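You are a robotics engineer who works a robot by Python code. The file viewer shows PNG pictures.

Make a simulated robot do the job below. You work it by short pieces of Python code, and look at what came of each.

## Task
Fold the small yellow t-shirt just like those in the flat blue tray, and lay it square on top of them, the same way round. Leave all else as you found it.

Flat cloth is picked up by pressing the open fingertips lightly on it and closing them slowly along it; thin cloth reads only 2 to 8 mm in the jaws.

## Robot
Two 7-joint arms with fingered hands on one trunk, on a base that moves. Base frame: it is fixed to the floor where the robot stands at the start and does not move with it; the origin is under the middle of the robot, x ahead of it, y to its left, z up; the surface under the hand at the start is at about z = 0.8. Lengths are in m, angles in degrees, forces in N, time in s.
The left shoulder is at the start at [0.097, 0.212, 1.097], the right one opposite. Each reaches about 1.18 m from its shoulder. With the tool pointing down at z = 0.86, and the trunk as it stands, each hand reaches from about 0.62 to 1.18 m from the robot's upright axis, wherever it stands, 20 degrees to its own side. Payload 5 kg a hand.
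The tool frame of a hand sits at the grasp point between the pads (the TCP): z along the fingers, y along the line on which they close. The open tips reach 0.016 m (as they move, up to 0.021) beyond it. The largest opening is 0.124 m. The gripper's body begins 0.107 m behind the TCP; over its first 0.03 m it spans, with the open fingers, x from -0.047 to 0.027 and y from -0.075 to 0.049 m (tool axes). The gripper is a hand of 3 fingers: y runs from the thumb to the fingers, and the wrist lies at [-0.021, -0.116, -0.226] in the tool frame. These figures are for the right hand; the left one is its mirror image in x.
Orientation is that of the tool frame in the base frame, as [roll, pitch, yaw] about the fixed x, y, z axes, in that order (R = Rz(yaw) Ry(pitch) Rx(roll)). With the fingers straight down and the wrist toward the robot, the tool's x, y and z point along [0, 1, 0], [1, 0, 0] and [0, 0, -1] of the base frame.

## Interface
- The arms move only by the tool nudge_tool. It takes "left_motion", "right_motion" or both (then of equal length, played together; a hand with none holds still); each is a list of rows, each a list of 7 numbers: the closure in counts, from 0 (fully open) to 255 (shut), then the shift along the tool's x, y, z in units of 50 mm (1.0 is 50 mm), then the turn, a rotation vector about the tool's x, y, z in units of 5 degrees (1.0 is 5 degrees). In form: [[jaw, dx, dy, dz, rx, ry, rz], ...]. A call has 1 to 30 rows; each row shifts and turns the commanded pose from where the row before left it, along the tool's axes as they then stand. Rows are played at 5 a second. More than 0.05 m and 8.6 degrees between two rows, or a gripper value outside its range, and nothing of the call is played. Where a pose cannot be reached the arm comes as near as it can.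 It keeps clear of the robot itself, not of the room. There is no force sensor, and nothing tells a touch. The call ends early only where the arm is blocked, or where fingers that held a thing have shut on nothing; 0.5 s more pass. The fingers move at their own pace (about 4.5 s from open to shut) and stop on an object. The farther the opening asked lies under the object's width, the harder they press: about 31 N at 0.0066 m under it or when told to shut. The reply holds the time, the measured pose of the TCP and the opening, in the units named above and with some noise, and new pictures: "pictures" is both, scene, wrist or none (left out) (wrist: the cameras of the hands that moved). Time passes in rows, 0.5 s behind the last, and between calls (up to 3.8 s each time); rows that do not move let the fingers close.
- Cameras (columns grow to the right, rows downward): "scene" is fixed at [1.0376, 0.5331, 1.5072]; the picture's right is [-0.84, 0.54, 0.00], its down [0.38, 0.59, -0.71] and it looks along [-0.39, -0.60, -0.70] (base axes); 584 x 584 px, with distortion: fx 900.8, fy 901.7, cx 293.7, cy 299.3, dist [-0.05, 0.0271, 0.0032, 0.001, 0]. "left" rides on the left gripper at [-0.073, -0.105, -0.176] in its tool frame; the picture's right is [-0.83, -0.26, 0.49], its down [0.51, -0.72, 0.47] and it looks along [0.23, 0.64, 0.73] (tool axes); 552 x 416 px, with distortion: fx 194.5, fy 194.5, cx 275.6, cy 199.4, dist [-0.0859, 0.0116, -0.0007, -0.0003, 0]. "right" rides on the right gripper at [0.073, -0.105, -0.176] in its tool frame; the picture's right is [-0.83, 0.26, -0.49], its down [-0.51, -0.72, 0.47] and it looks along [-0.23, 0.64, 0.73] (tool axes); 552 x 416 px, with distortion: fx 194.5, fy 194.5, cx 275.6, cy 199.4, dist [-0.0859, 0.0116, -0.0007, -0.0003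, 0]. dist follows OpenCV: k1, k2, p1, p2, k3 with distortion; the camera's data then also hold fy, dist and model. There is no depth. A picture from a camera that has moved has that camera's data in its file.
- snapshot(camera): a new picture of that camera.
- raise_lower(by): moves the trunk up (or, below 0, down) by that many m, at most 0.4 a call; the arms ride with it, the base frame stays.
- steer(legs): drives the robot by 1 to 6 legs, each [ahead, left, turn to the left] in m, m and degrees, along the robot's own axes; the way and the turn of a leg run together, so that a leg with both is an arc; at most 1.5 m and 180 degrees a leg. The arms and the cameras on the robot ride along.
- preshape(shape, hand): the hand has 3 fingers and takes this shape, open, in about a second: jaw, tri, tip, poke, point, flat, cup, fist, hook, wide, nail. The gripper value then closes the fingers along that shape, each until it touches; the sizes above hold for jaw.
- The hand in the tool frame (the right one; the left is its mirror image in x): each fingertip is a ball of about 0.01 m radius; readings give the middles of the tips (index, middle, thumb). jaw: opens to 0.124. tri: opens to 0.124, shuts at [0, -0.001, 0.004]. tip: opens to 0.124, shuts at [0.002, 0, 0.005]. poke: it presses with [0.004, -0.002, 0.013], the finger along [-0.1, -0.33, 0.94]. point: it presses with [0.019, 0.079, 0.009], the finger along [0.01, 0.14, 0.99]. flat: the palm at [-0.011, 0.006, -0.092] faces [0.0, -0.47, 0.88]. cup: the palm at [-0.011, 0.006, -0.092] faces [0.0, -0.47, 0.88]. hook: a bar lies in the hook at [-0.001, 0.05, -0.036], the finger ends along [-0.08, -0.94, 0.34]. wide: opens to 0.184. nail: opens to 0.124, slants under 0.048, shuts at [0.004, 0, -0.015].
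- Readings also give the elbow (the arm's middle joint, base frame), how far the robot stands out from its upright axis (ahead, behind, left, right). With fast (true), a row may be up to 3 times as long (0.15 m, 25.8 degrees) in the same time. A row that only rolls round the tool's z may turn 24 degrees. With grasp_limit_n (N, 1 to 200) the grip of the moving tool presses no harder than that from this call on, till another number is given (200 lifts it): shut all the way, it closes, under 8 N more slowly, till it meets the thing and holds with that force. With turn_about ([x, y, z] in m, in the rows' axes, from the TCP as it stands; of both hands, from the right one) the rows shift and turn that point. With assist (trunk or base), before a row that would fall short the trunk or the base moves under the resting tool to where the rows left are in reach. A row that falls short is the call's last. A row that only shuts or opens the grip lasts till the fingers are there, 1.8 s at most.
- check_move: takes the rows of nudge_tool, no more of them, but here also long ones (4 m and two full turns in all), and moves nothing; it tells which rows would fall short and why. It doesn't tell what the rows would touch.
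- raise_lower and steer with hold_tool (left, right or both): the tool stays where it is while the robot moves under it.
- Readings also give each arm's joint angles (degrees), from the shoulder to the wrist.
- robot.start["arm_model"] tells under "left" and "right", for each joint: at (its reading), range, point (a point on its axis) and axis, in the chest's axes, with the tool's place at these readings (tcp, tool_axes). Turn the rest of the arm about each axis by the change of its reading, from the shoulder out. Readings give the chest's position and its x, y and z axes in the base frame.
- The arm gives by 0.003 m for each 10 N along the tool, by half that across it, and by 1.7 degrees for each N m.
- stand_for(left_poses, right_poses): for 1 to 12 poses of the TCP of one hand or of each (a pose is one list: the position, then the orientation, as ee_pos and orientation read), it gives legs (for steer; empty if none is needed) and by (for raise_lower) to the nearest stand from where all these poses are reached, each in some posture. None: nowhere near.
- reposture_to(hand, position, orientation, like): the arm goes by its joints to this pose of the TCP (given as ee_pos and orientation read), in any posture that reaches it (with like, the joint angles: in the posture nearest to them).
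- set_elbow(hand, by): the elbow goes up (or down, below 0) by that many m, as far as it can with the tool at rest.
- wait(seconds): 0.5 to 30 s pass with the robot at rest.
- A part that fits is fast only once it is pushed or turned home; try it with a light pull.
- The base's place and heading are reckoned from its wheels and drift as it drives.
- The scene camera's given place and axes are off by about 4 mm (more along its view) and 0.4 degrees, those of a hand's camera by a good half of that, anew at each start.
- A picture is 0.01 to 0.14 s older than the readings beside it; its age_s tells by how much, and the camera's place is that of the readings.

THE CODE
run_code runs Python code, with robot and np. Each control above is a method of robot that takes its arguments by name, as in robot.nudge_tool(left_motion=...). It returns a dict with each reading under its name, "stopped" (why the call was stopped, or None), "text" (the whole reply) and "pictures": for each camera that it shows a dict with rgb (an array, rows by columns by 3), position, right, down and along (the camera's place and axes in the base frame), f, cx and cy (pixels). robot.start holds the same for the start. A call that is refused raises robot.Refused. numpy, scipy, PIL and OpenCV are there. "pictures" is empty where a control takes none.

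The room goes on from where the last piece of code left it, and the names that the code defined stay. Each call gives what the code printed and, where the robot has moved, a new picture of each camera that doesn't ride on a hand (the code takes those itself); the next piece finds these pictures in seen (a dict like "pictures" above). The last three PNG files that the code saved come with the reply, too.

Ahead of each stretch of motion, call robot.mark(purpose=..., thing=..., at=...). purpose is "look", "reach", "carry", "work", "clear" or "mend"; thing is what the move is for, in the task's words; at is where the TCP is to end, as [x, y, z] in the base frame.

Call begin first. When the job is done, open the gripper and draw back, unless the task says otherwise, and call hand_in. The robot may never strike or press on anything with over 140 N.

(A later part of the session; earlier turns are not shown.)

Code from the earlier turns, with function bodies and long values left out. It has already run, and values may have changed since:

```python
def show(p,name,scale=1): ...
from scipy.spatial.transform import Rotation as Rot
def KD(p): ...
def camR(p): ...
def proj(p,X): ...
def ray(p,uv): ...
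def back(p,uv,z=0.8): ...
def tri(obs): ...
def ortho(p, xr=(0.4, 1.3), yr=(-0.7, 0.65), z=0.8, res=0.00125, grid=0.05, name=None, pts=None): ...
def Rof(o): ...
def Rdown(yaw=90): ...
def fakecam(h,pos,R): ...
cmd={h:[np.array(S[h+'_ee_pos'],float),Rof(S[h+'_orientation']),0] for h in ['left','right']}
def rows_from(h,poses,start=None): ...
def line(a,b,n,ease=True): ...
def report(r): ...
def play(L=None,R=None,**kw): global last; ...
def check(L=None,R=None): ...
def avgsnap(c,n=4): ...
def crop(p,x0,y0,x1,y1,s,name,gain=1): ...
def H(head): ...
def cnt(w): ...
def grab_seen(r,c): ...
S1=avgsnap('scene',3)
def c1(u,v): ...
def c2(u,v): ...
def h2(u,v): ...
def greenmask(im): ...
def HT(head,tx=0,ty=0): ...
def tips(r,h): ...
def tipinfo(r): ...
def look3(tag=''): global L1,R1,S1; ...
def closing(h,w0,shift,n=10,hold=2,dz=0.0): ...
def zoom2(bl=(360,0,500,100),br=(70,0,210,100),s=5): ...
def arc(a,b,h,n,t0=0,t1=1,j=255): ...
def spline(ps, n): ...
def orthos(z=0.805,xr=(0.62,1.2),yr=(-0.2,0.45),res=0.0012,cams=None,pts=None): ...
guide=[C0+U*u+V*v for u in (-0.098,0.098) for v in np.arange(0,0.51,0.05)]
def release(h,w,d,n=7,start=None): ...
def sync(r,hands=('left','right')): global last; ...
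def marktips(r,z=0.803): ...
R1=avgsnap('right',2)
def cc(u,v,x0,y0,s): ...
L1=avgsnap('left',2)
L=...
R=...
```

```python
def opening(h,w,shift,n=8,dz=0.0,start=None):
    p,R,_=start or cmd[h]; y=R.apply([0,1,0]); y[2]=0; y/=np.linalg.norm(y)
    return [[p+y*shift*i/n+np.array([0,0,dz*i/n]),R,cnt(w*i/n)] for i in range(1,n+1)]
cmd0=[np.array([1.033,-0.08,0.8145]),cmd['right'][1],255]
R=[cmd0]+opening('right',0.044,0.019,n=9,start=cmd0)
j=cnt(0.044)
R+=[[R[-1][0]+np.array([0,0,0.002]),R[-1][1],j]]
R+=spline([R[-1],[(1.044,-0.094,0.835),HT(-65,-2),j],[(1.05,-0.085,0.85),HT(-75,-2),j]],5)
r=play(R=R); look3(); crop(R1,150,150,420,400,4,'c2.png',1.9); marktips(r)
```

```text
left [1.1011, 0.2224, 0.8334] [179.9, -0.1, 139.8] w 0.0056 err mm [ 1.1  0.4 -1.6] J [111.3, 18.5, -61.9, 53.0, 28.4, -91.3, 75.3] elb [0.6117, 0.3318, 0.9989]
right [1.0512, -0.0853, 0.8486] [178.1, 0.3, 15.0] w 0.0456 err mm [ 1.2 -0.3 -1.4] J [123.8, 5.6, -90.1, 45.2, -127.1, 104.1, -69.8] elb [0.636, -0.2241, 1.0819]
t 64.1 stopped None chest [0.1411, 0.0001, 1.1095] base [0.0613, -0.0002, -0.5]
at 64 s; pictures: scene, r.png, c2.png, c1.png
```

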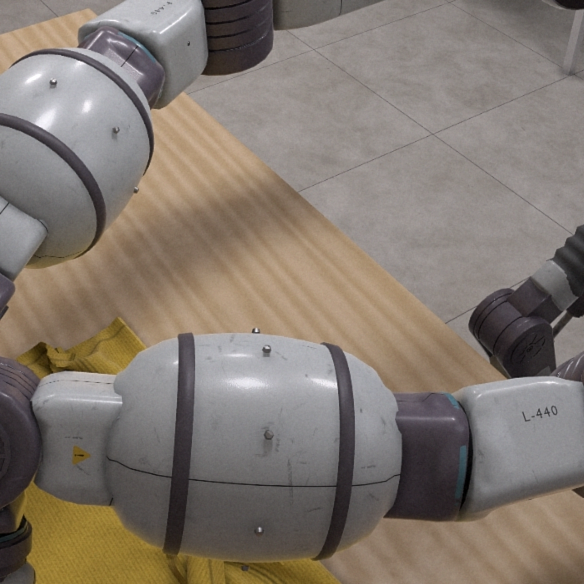

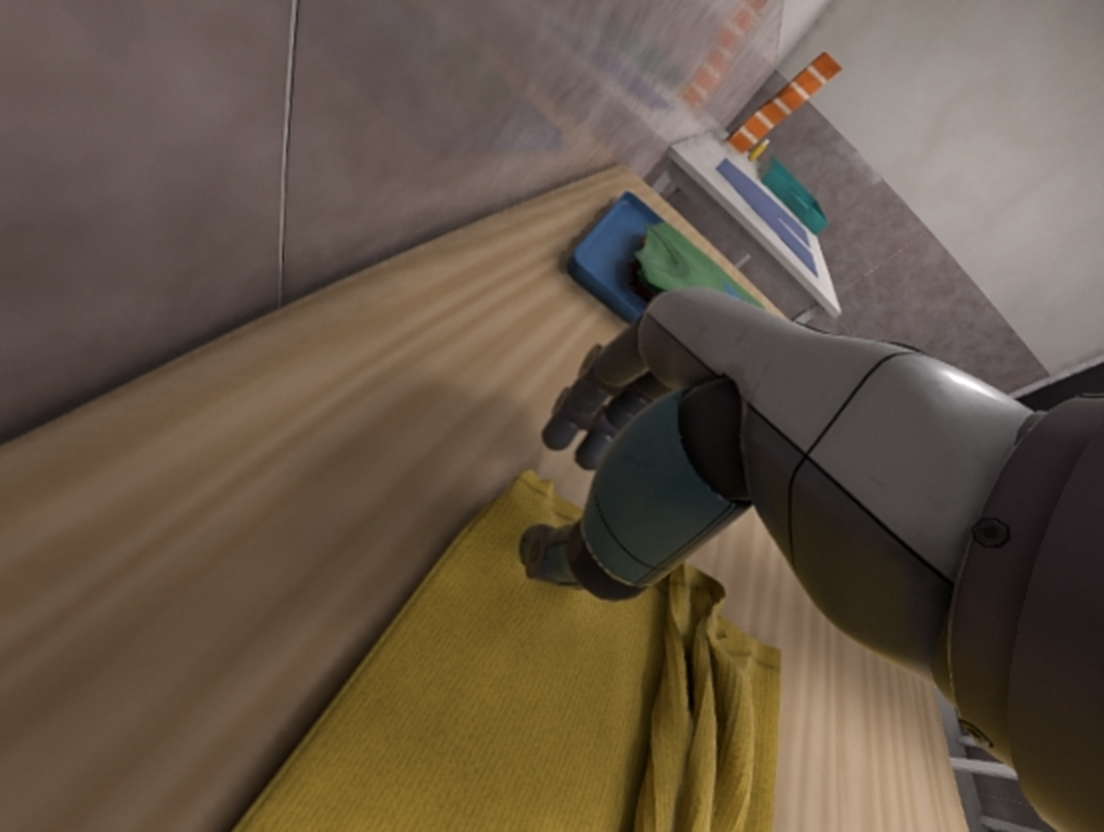

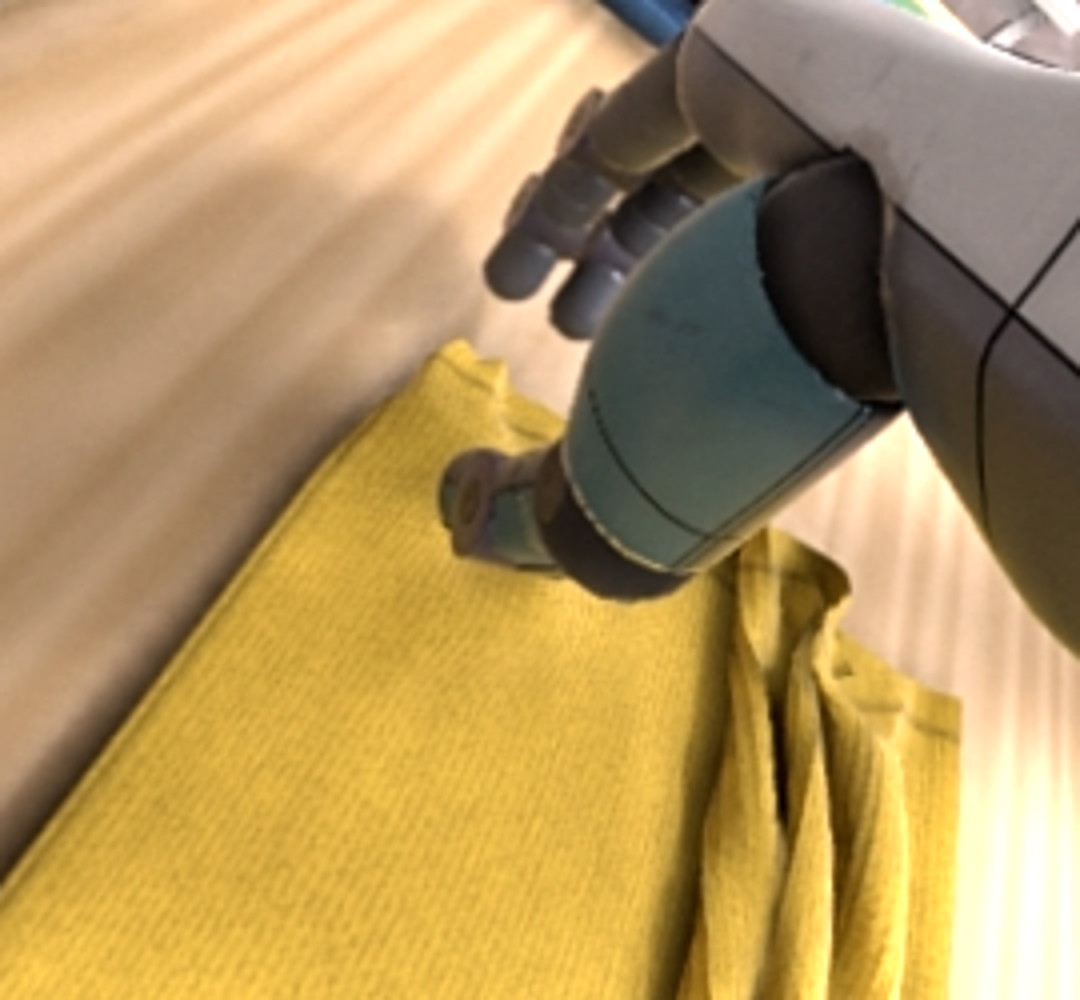

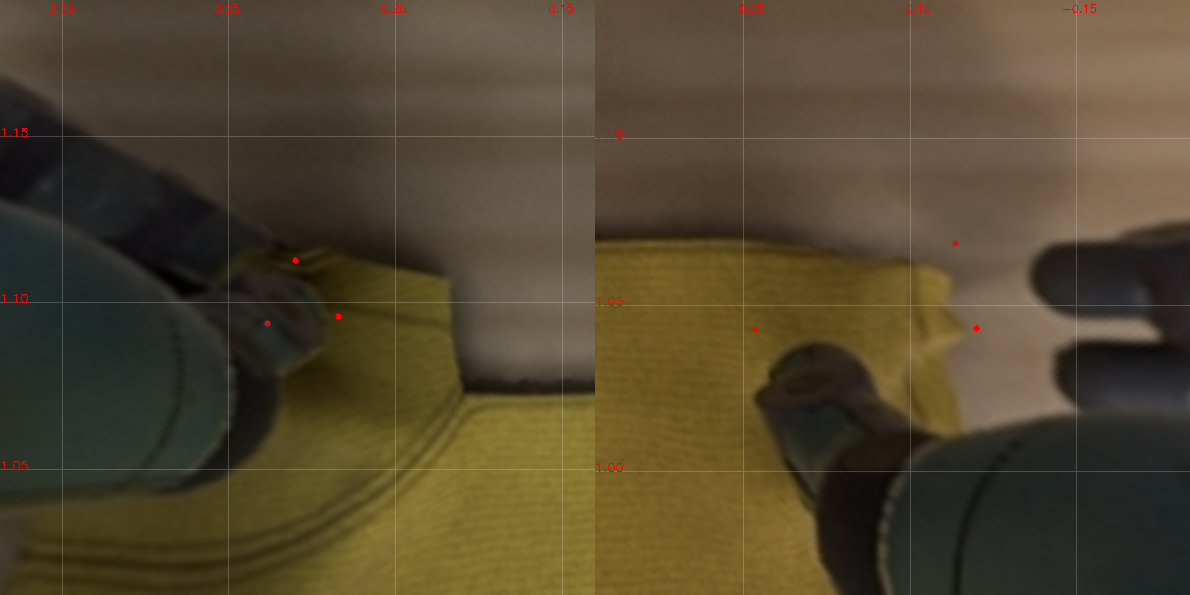

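```python
def W(rx=0,ry=0,rz=0): return Rot.from_rotvec([rx,ry,rz],degrees=True)
QL=W(rx=-14)*H(38)
Q=HT(-84,-1.5); j=cnt(0.044)
R=line(cmd['right'],[(1.060,-0.069,0.826),Q,j],5)+[[np.array([1.060,-0.069,z]),Q,j] for z in (0.821,0.816,0.8135,0.8122)]
L=line(cmd['left'],[(1.098,0.222,0.83),QL,255],5); L+=[L[-1]]*4
r=check(L=L,R=R)
if r['text'].startswith('every row'):
    robot.mark(purpose="mend",thing="pinch the far hem corner of the yellow t-shirt at its seam",at=[1.058,-0.052,0.814])
    r=play(L=L,R=R); tipinfo(r); look3(); crop(R1,200,170,380,330,6,'c2.png',2.0); marktips(r)
```

```text
every row is in reach
left fingertips at the last pose, as now bent (base frame): [[1.112, 0.226, 0.823], [1.095, 0.239, 0.823], [1.093, 0.218, 0.829]]
right fingertips at the last pose, as now bent (base frame): [[1.073, -0.101, 0.807], [1.048, -0.102, 0.807], [1.057, -0.037, 0.807]]
left [1.0989, 0.2223, 0.8287] [-171.2, 11.1, 129.0] w 0.0056 err mm [ 0.9  0.3 -1.3] J [107.4, 24.5, -54.9, 58.3, 40.0, -81.3, 66.4] elb [0.59, 0.382, 0.9769]
right [1.0611, -0.0697, 0.8155] [178.9, -0.2, 6.2] w 0.0431 err mm [ 1.1 -0.7  3.3] J [121.8, -3.2, -90.1, 28.2, -126.8, 102.3, -67.8] elb [0.6318, -0.151, 1.0651]
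t 67.0 stopped None chest [0.1402, -0.0001, 1.1091] base [0.0613, -0.0003, -0.5]
   left tool [[-0.0039, 0.0132, 0.005], [0.016, 0.0075, 0.0018], [0.0005, -0.0076, 0.0005]] z [0.8226 0.8227 0.8293]
   right tool [[0.0094, 0.0315, 0.0058], [-0.0167, 0.0311, 0.0062], [0.0006, -0.0318, 0.0041]] z [0.8103 0.8098 0.8108]
at 67 s; pictures: scene, r.png, c2.png, c1.png
```

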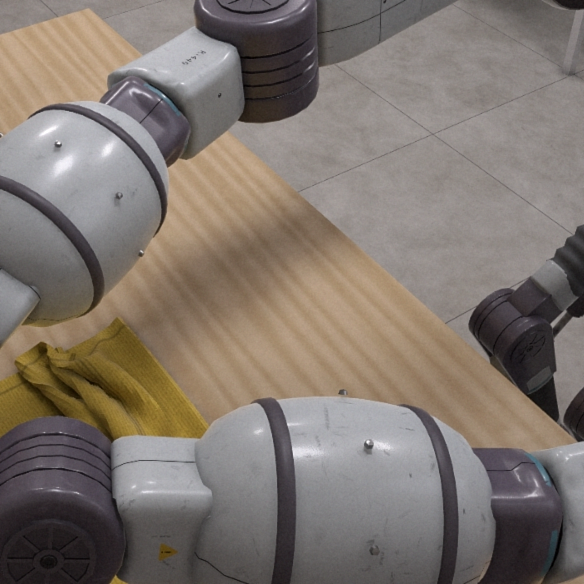

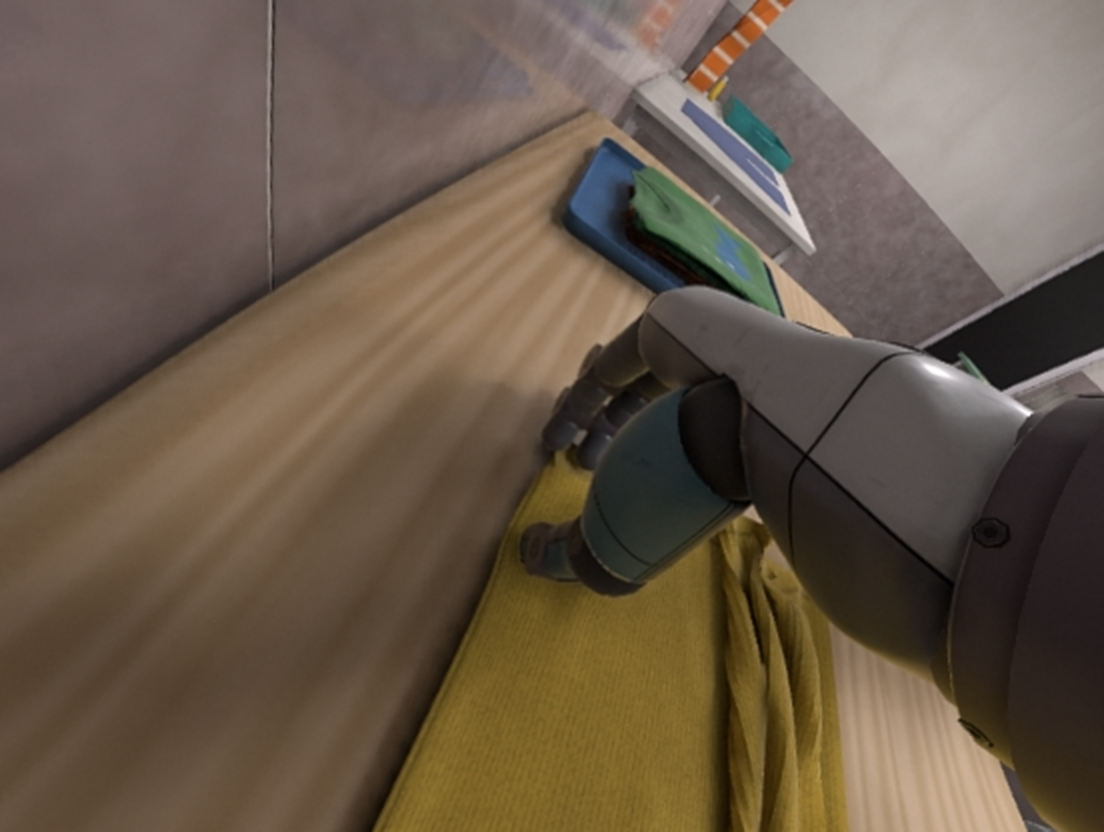

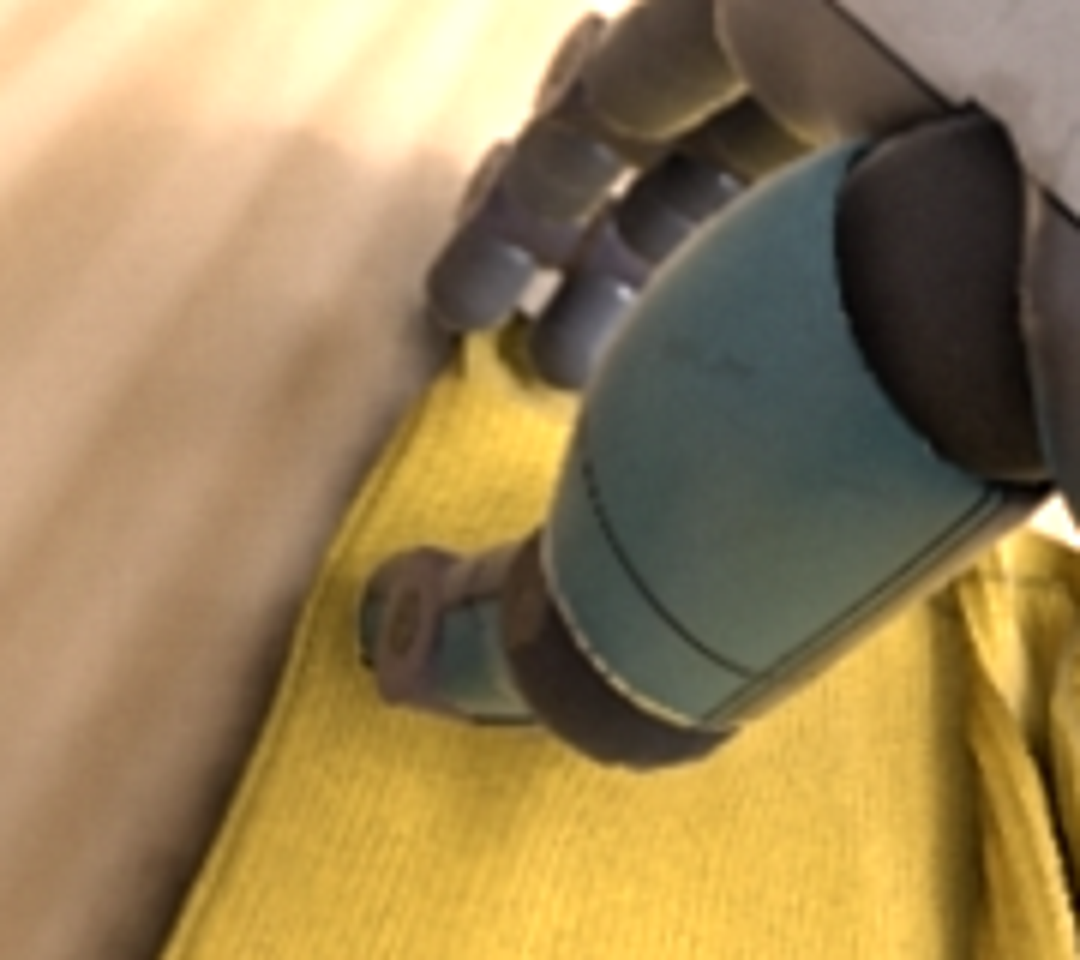

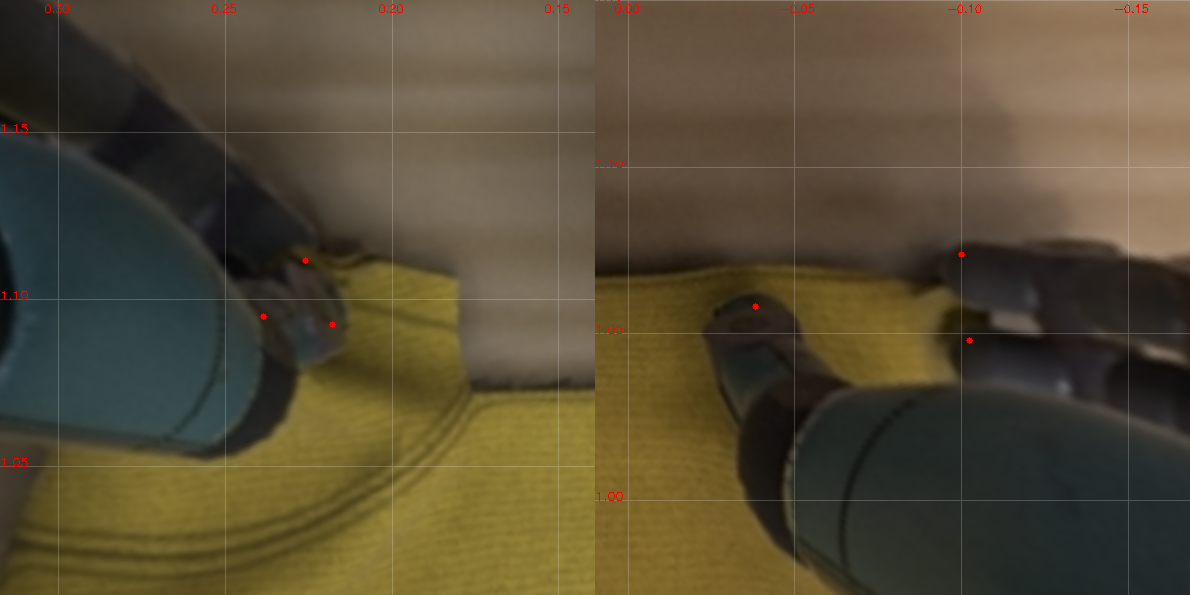

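```python
r=play(R=closing('right',0.044,-0.014,n=11,dz=-0.0008)); tipinfo(r); look3(); crop(R1,200,170,380,330,6,'c2.png',2.0)
```

```text
left [1.0989, 0.2219, 0.8288] [-171.2, 11.1, 129.0] w 0.0056 err mm [ 0.9 -0.1 -1.2] J [107.4, 24.5, -54.9, 58.4, 40.0, -81.4, 66.5] elb [0.59, 0.382, 0.9769]
right [1.0595, -0.0564, 0.8132] [178.4, -0.1, 6.2] w 0.0059 err mm [ 1.  -1.3  1.8] J [121.6, -5.3, -90.6, 25.8, -127.0, 102.1, -67.9] elb [0.629, -0.1332, 1.0641]
t 70.1 stopped None chest [0.1405, -0.0001, 1.109] base [0.0613, -0.0002, -0.5]
   left tool [[-0.0039, 0.0132, 0.005], [0.016, 0.0075, 0.0018], [-0.0004, -0.0072, 0.0014]] z [0.8227 0.8228 0.8286]
   right tool [[0.0085, 0.0126, 0.0053], [-0.015, 0.0098, 0.004], [0.0007, -0.0052, 0.0013]] z [0.8083 0.8094 0.8118]
at 70 s; pictures: scene, l.png, r.png, c2.png
```

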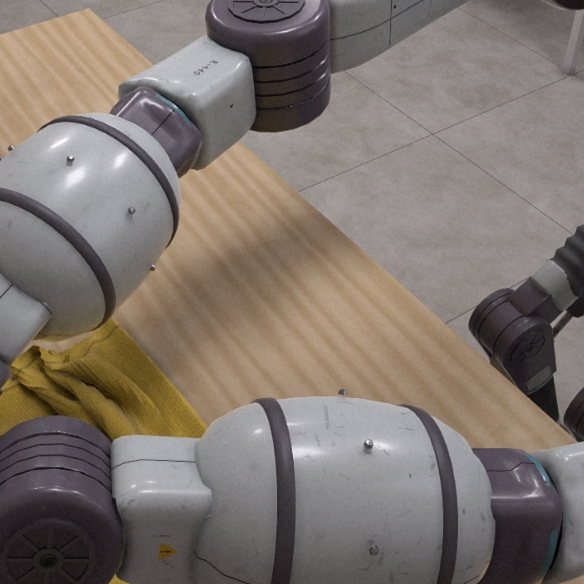

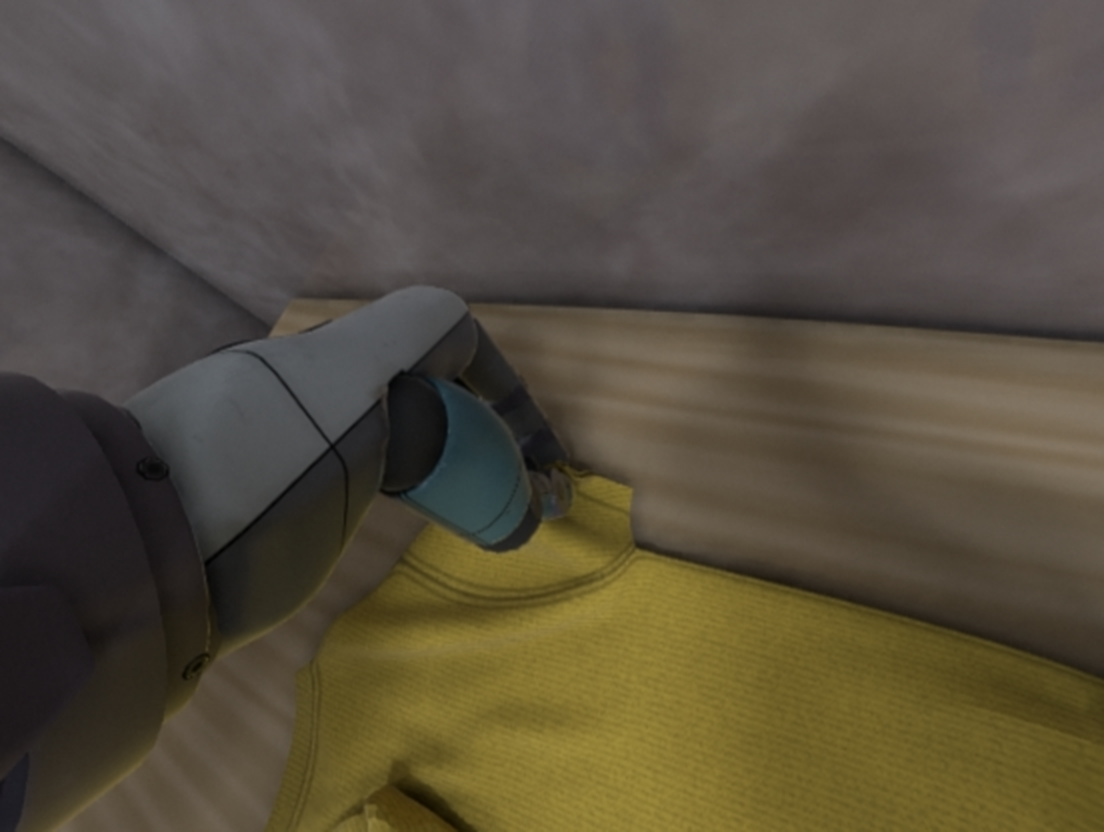

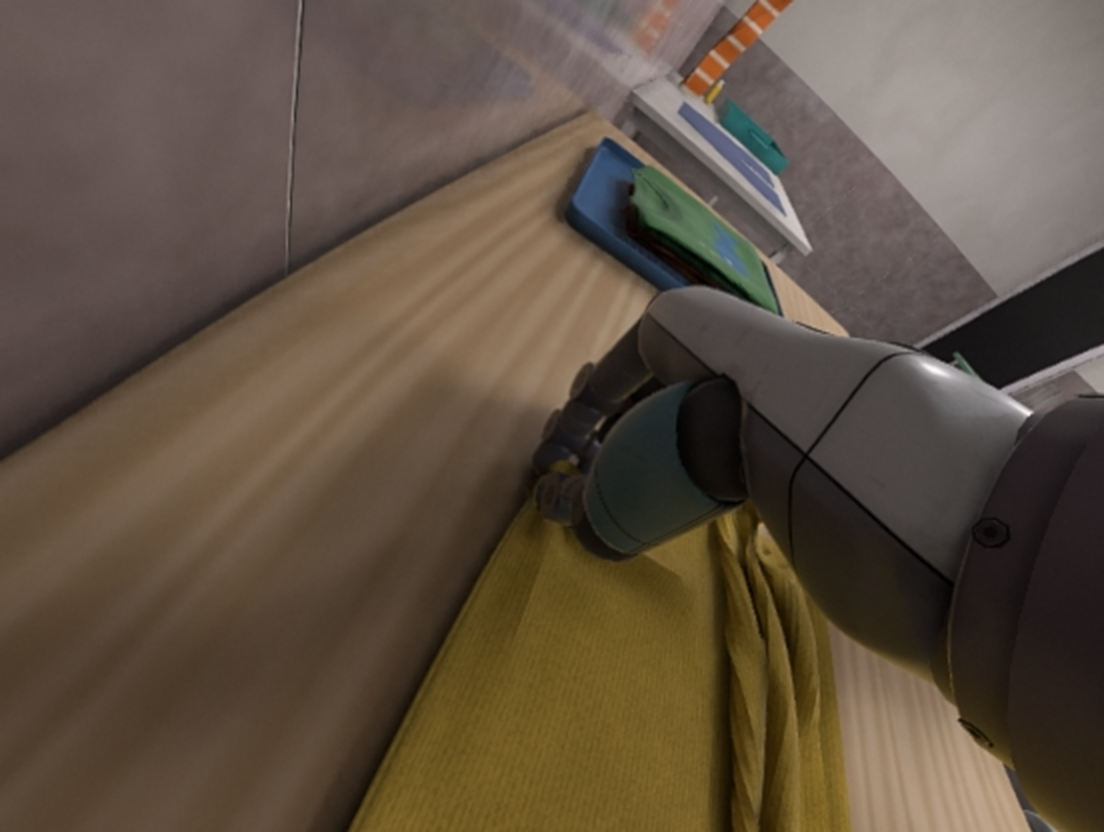

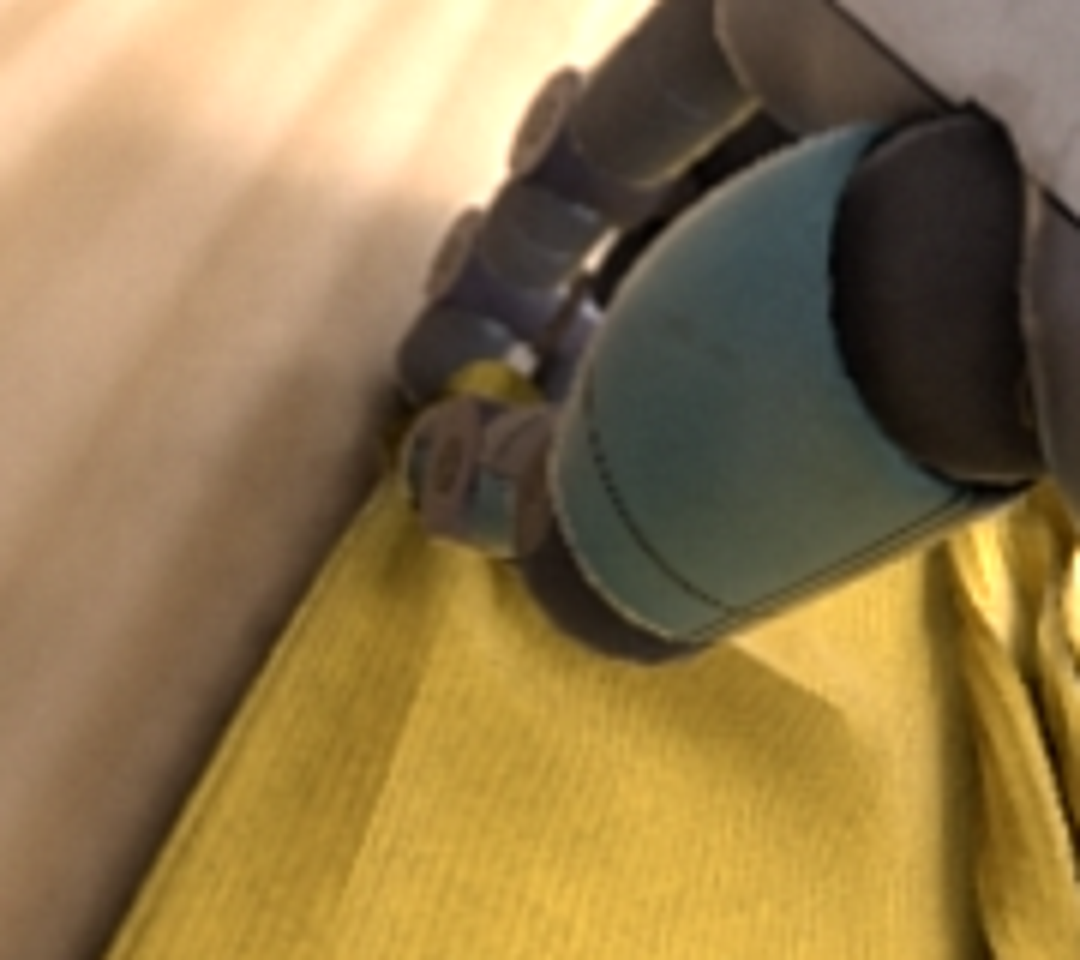

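```python
L=spline([cmd['left'],[(1.075,0.223,0.872),W(ry=-8)*W(rx=-12)*H(33),255],[(1.005,0.226,0.905),W(ry=-18)*W(rx=-10)*H(26),255],[(0.945,0.228,0.888),W(ry=-28)*W(rx=-8)*H(20),255],[(0.912,0.228,0.856),W(ry=-32)*W(rx=-8)*H(18),255]],20)
R=spline([cmd['right'],[(1.043,-0.058,0.85),W(ry=-11)*H(-81),255],[(1.003,-0.061,0.87),W(ry=-25)*H(-77),255],[(0.97,-0.063,0.86),W(ry=-39)*H(-73),255],[(0.953,-0.064,0.842),W(ry=-45)*H(-70),255]],20)
r=check(L=L,R=R)
if r['text'].startswith('every row'):
    robot.mark(purpose="work",thing="fold the far side of the yellow t-shirt in",at=[0.905,0.228,0.84])
    r=play(L=L,R=R); look3(); orthos(z=0.81,pts=guide)
```

```text
every row is in reach
left fingertips at the last pose, as now bent (base frame): [[0.927, 0.228, 0.858], [0.918, 0.245, 0.853], [0.908, 0.226, 0.851]]
right fingertips at the last pose, as now bent (base frame): [[0.966, -0.073, 0.847], [0.948, -0.079, 0.832], [0.954, -0.059, 0.84]]
left [0.9136, 0.2281, 0.8553] [151.2, 16.0, 101.6] w 0.0 err mm [ 1.6  0.1 -0.7] J [85.9, 53.2, -54.9, 115.9, 11.6, -66.4, 83.2] elb [0.4111, 0.5761, 0.915]
right [0.9535, -0.0641, 0.8418] [161.2, -41.3, 27.1] w 0.0045 err mm [ 0.5 -0.1 -0.2] J [133.1, 19.5, -116.6, 97.6, -142.6, 99.2, -10.4] elb [0.6159, -0.342, 1.1411]
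t 75.4 stopped None chest [0.1412, 0.0, 1.1087] base [0.0613, -0.0002, -0.5]
at 75 s; pictures: scene, l.png, r.png, c1.png
```

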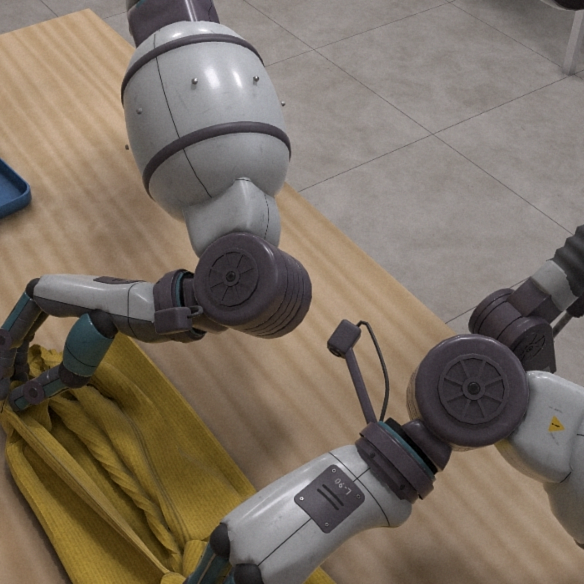

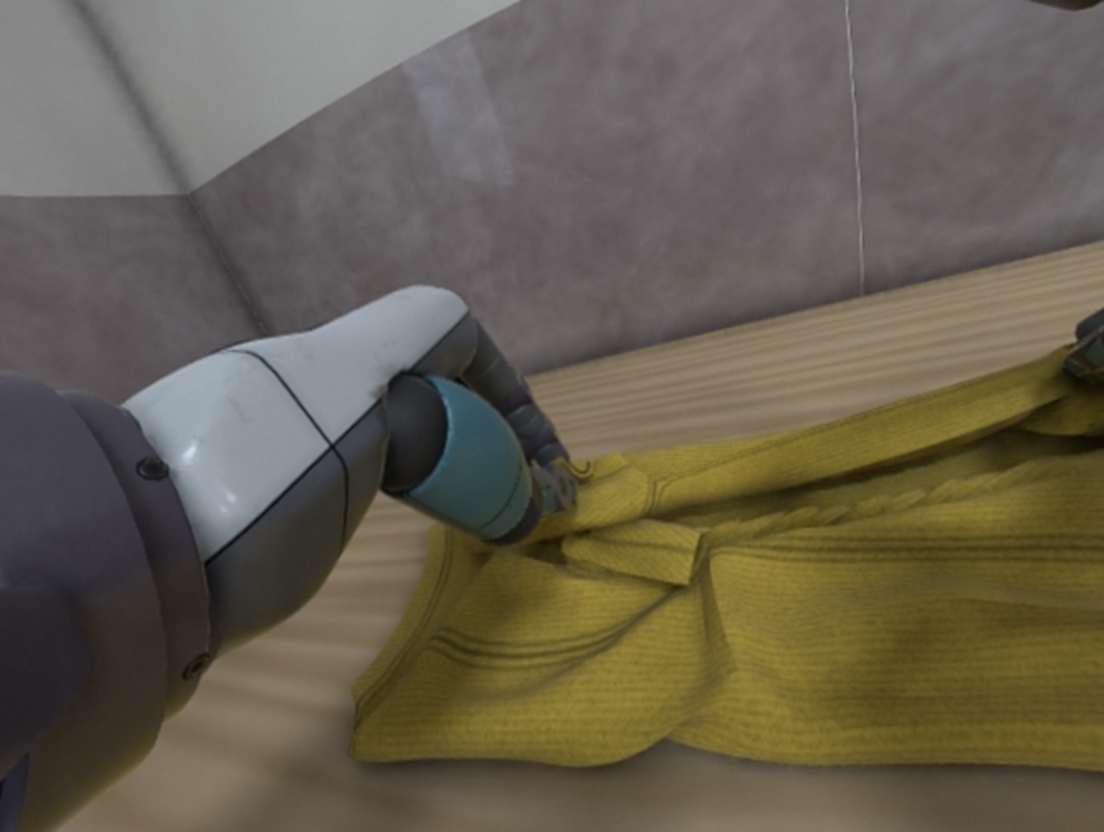

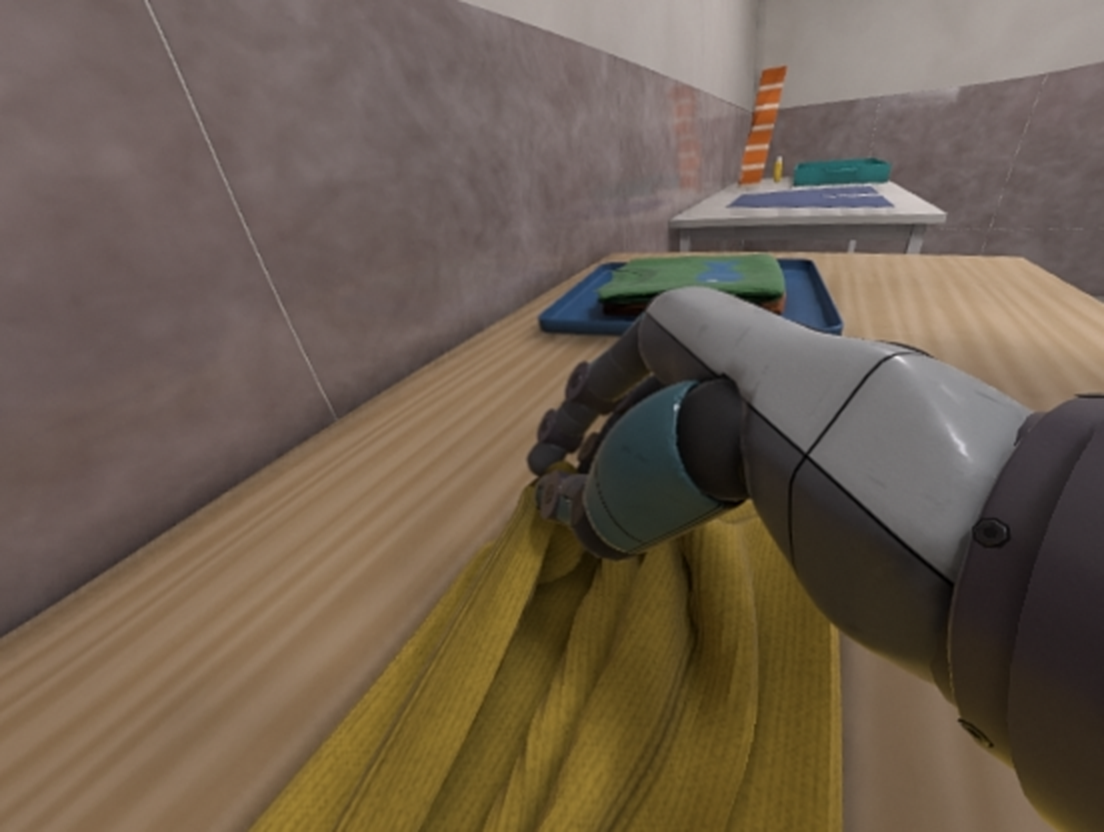

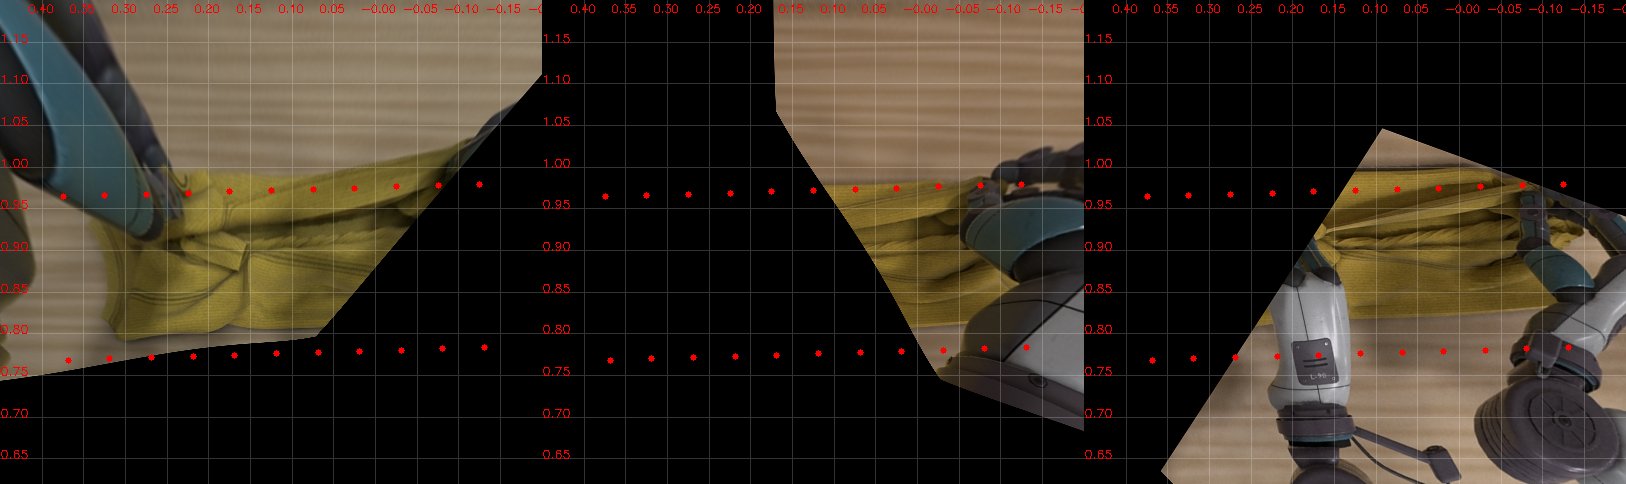

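```python
crop(S1,0,320,300,584,4,'c1.png',1.3)
crop(L1,220,140,552,340,4,'c2.png',1.8)
crop(R1,100,200,430,416,4,'c3.png',1.8)
print(back(S1,[(7,460),(40,525),(75,583),(130,335),(250,482)],0.806))
```

```text
[[ 0.9966 -0.0269  0.806 ]
 [ 0.9965  0.0556  0.806 ]
 [ 0.9925  0.1241  0.806 ]
 [ 0.8291 -0.1094  0.806 ]
 [ 0.8166  0.118   0.806 ]]
at 75 s; pictures: c1.png, c2.png, c3.png
```

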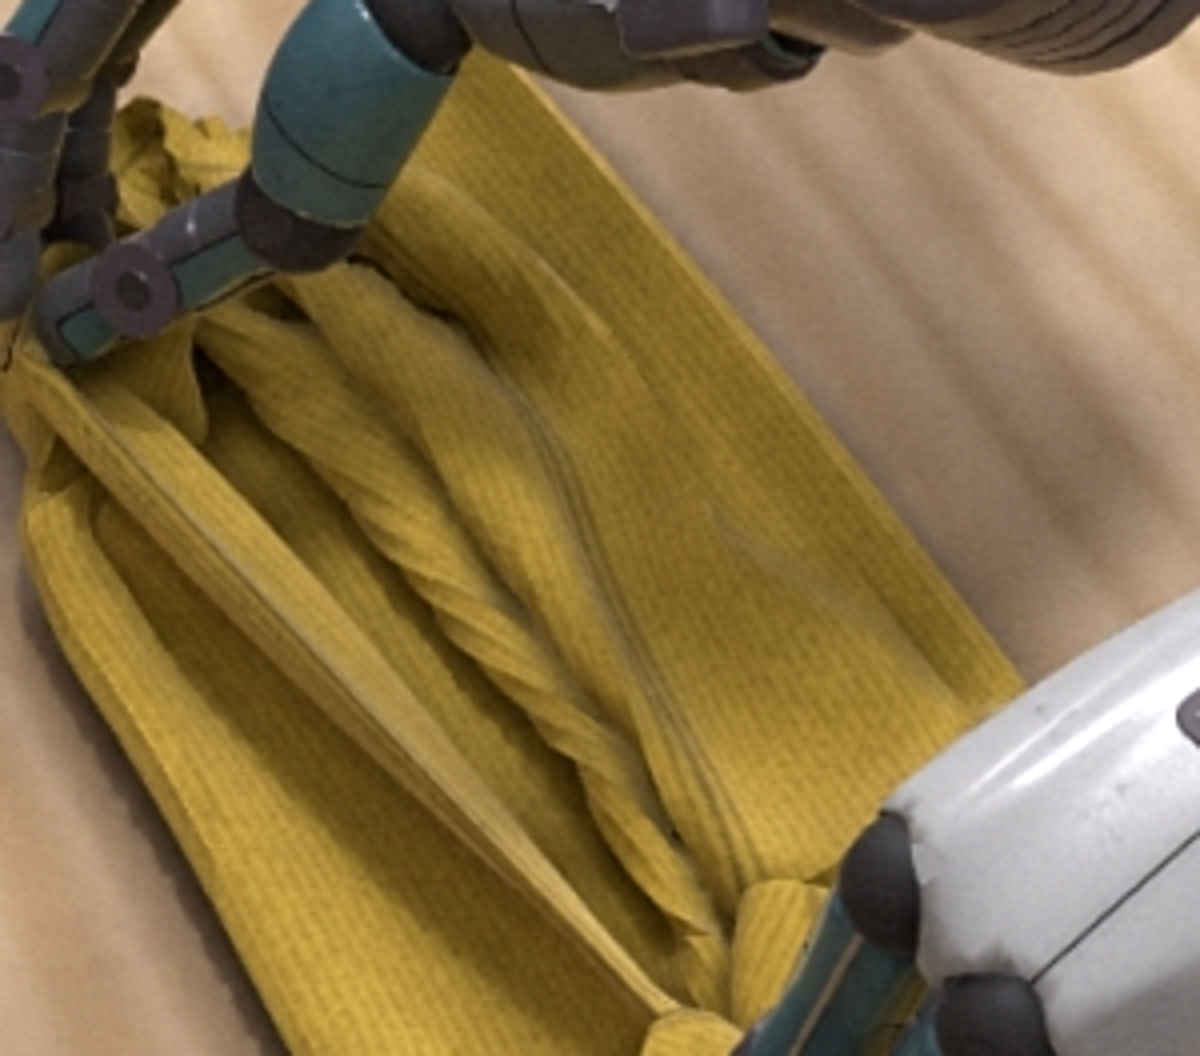

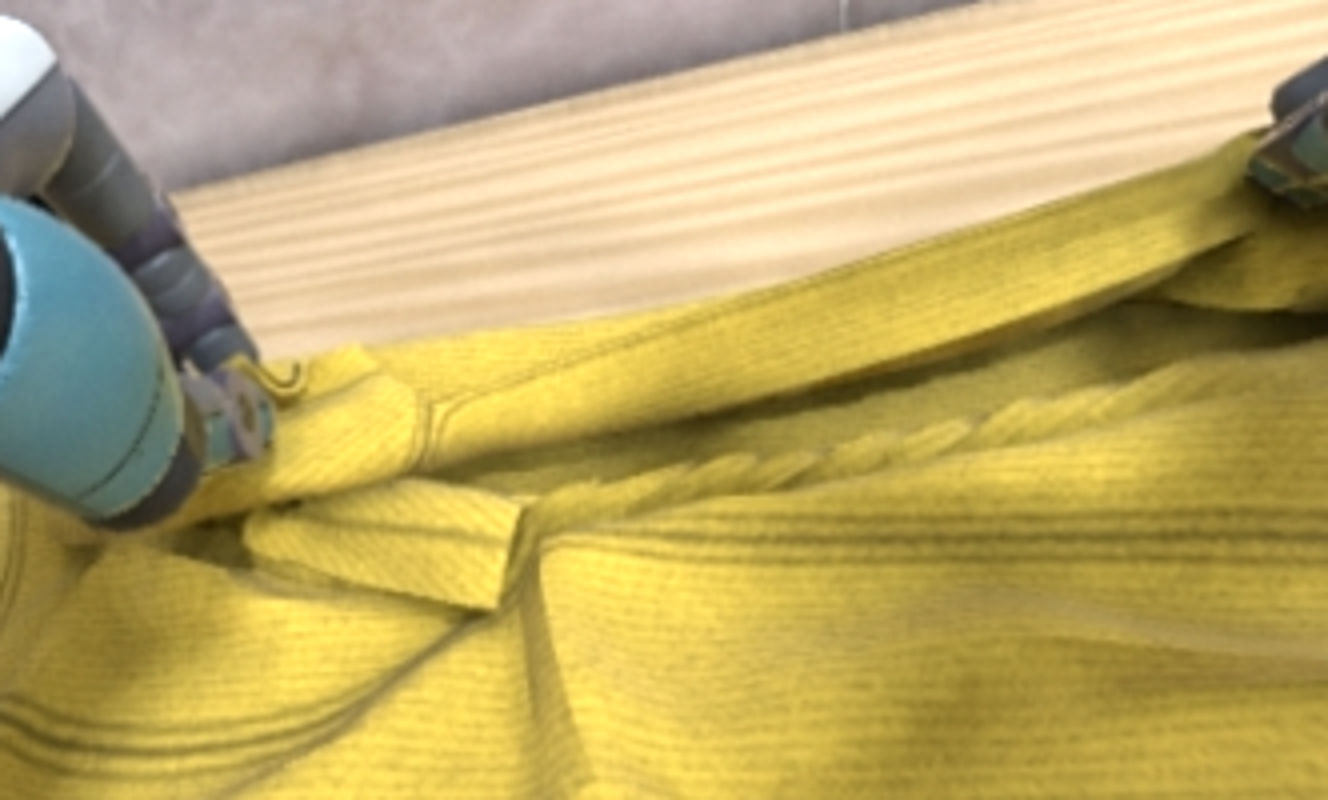

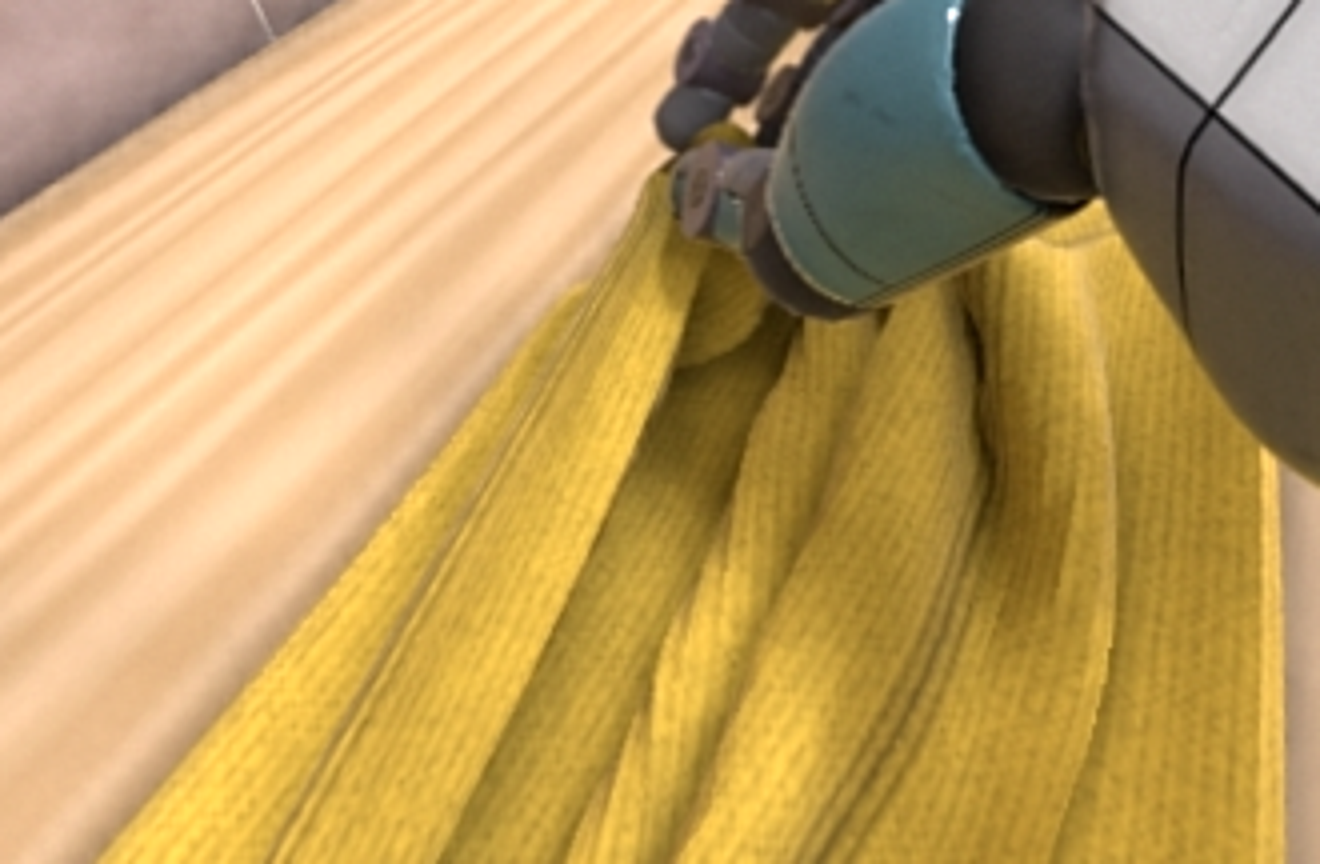

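```python
QR=W(ry=-48)*H(-80); QL=W(ry=-38)*W(rx=-8)*H(18)
R=line(cmd['right'],[(0.944,-0.064,0.829),QR,255],4)
L=line(cmd['left'],[(0.906,0.228,0.843),QL,255],4)
n=9
for i in range(1,n+1):
    t=i/n
    R.append([np.array([0.944-0.010*t,-0.064-0.02*t,0.829-0.002*t]),QR,cnt(0.04*t)])
    L.append([np.array([0.906,0.228,0.843]),QL,255])
c=check(L=L,R=R)
r=play(L=L,R=R); tipinfo(r)
j=cnt(0.04)
robot.mark(purpose="clear",thing="far side of the yellow t-shirt",at=[0.84,0.25,0.93])
L=[[np.array([0.906-0.002*i,0.228,0.843+0.0005*i]),QL,cnt(0.036*min(1,i/6))] for i in range(1,8)]
R=line(cmd['right'],[(0.918,-0.09,0.865),W(ry=-42)*H(-75),j],7)
L+=spline([L[-1],[(0.868,0.235,0.875),W(ry=-28)*W(rx=-5)*H(12),j],[(0.84,0.26,0.94),W(ry=-5)*H(0),j]],12)
R+=spline([R[-1],[(0.89,-0.10,0.90),W(ry=-28)*H(-50),j],[(0.85,-0.13,0.94),W(ry=-5)*H(-10),j]],12)
r=play(L=L,R=R); look3(); orthos(z=0.81,pts=guide)
```

```text
every row is in reach
left fingertips at the last pose, as now bent (base frame): [[0.922, 0.228, 0.846], [0.91, 0.243, 0.838], [0.904, 0.224, 0.838]]
right fingertips at the last pose, as now bent (base frame): [[0.947, -0.094, 0.833], [0.928, -0.095, 0.814], [0.935, -0.079, 0.826]]
left [0.9065, 0.228, 0.843] [144.8, 17.2, 99.6] w 0.0 err mm [0.5 0.  0. ] J [81.1, 53.9, -54.6, 117.4, 0.9, -62.9, 88.8] elb [0.3909, 0.5799, 0.8979]
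right [0.9348, -0.0841, 0.8262] [169.2, -46.9, 14.7] w 0.0409 err mm [ 0.8 -0.1 -0.8] J [132.6, 20.8, -117.5, 99.9, -140.1, 100.6, 1.6] elb [0.6129, -0.3538, 1.137]
t 78.5 stopped None chest [0.1411, -0.0001, 1.1095] base [0.0613, -0.0003, -0.5]
   left tool [[-0.0075, 0.0138, 0.0062], [0.0146, 0.0019, 0.0009], [-0.0041, -0.0051, 0.0022]] z [0.848  0.839  0.8397]
   right tool [[0.009, 0.0292, 0.0053], [-0.0152, 0.0341, 0.0051], [-0.0002, -0.0318, 0.0037]] z [0.833  0.816  0.8195]
left [0.8409, 0.26, 0.9391] [175.1, 0.2, 89.8] w 0.0378 err mm [ 0.9  0.  -0.9] J [103.8, 57.3, -55.4, 115.0, 53.2, -82.3, 50.0] elb [0.4291, 0.5982, 1.0109]
right [0.8509, -0.13, 0.9399] [175.1, -0.9, 80.0] w 0.0389 err mm [ 0.9  0.  -0.1] J [151.2, 42.1, -114.5, 113.4, -118.3, 69.8, -91.3] elb [0.5031, -0.509, 1.2459]
t 82.8 stopped None chest [0.1411, -0.0003, 1.1085] base [0.0613, -0.0003, -0.4]
at 83 s; pictures: scene, l.png, r.png, c1.png
```

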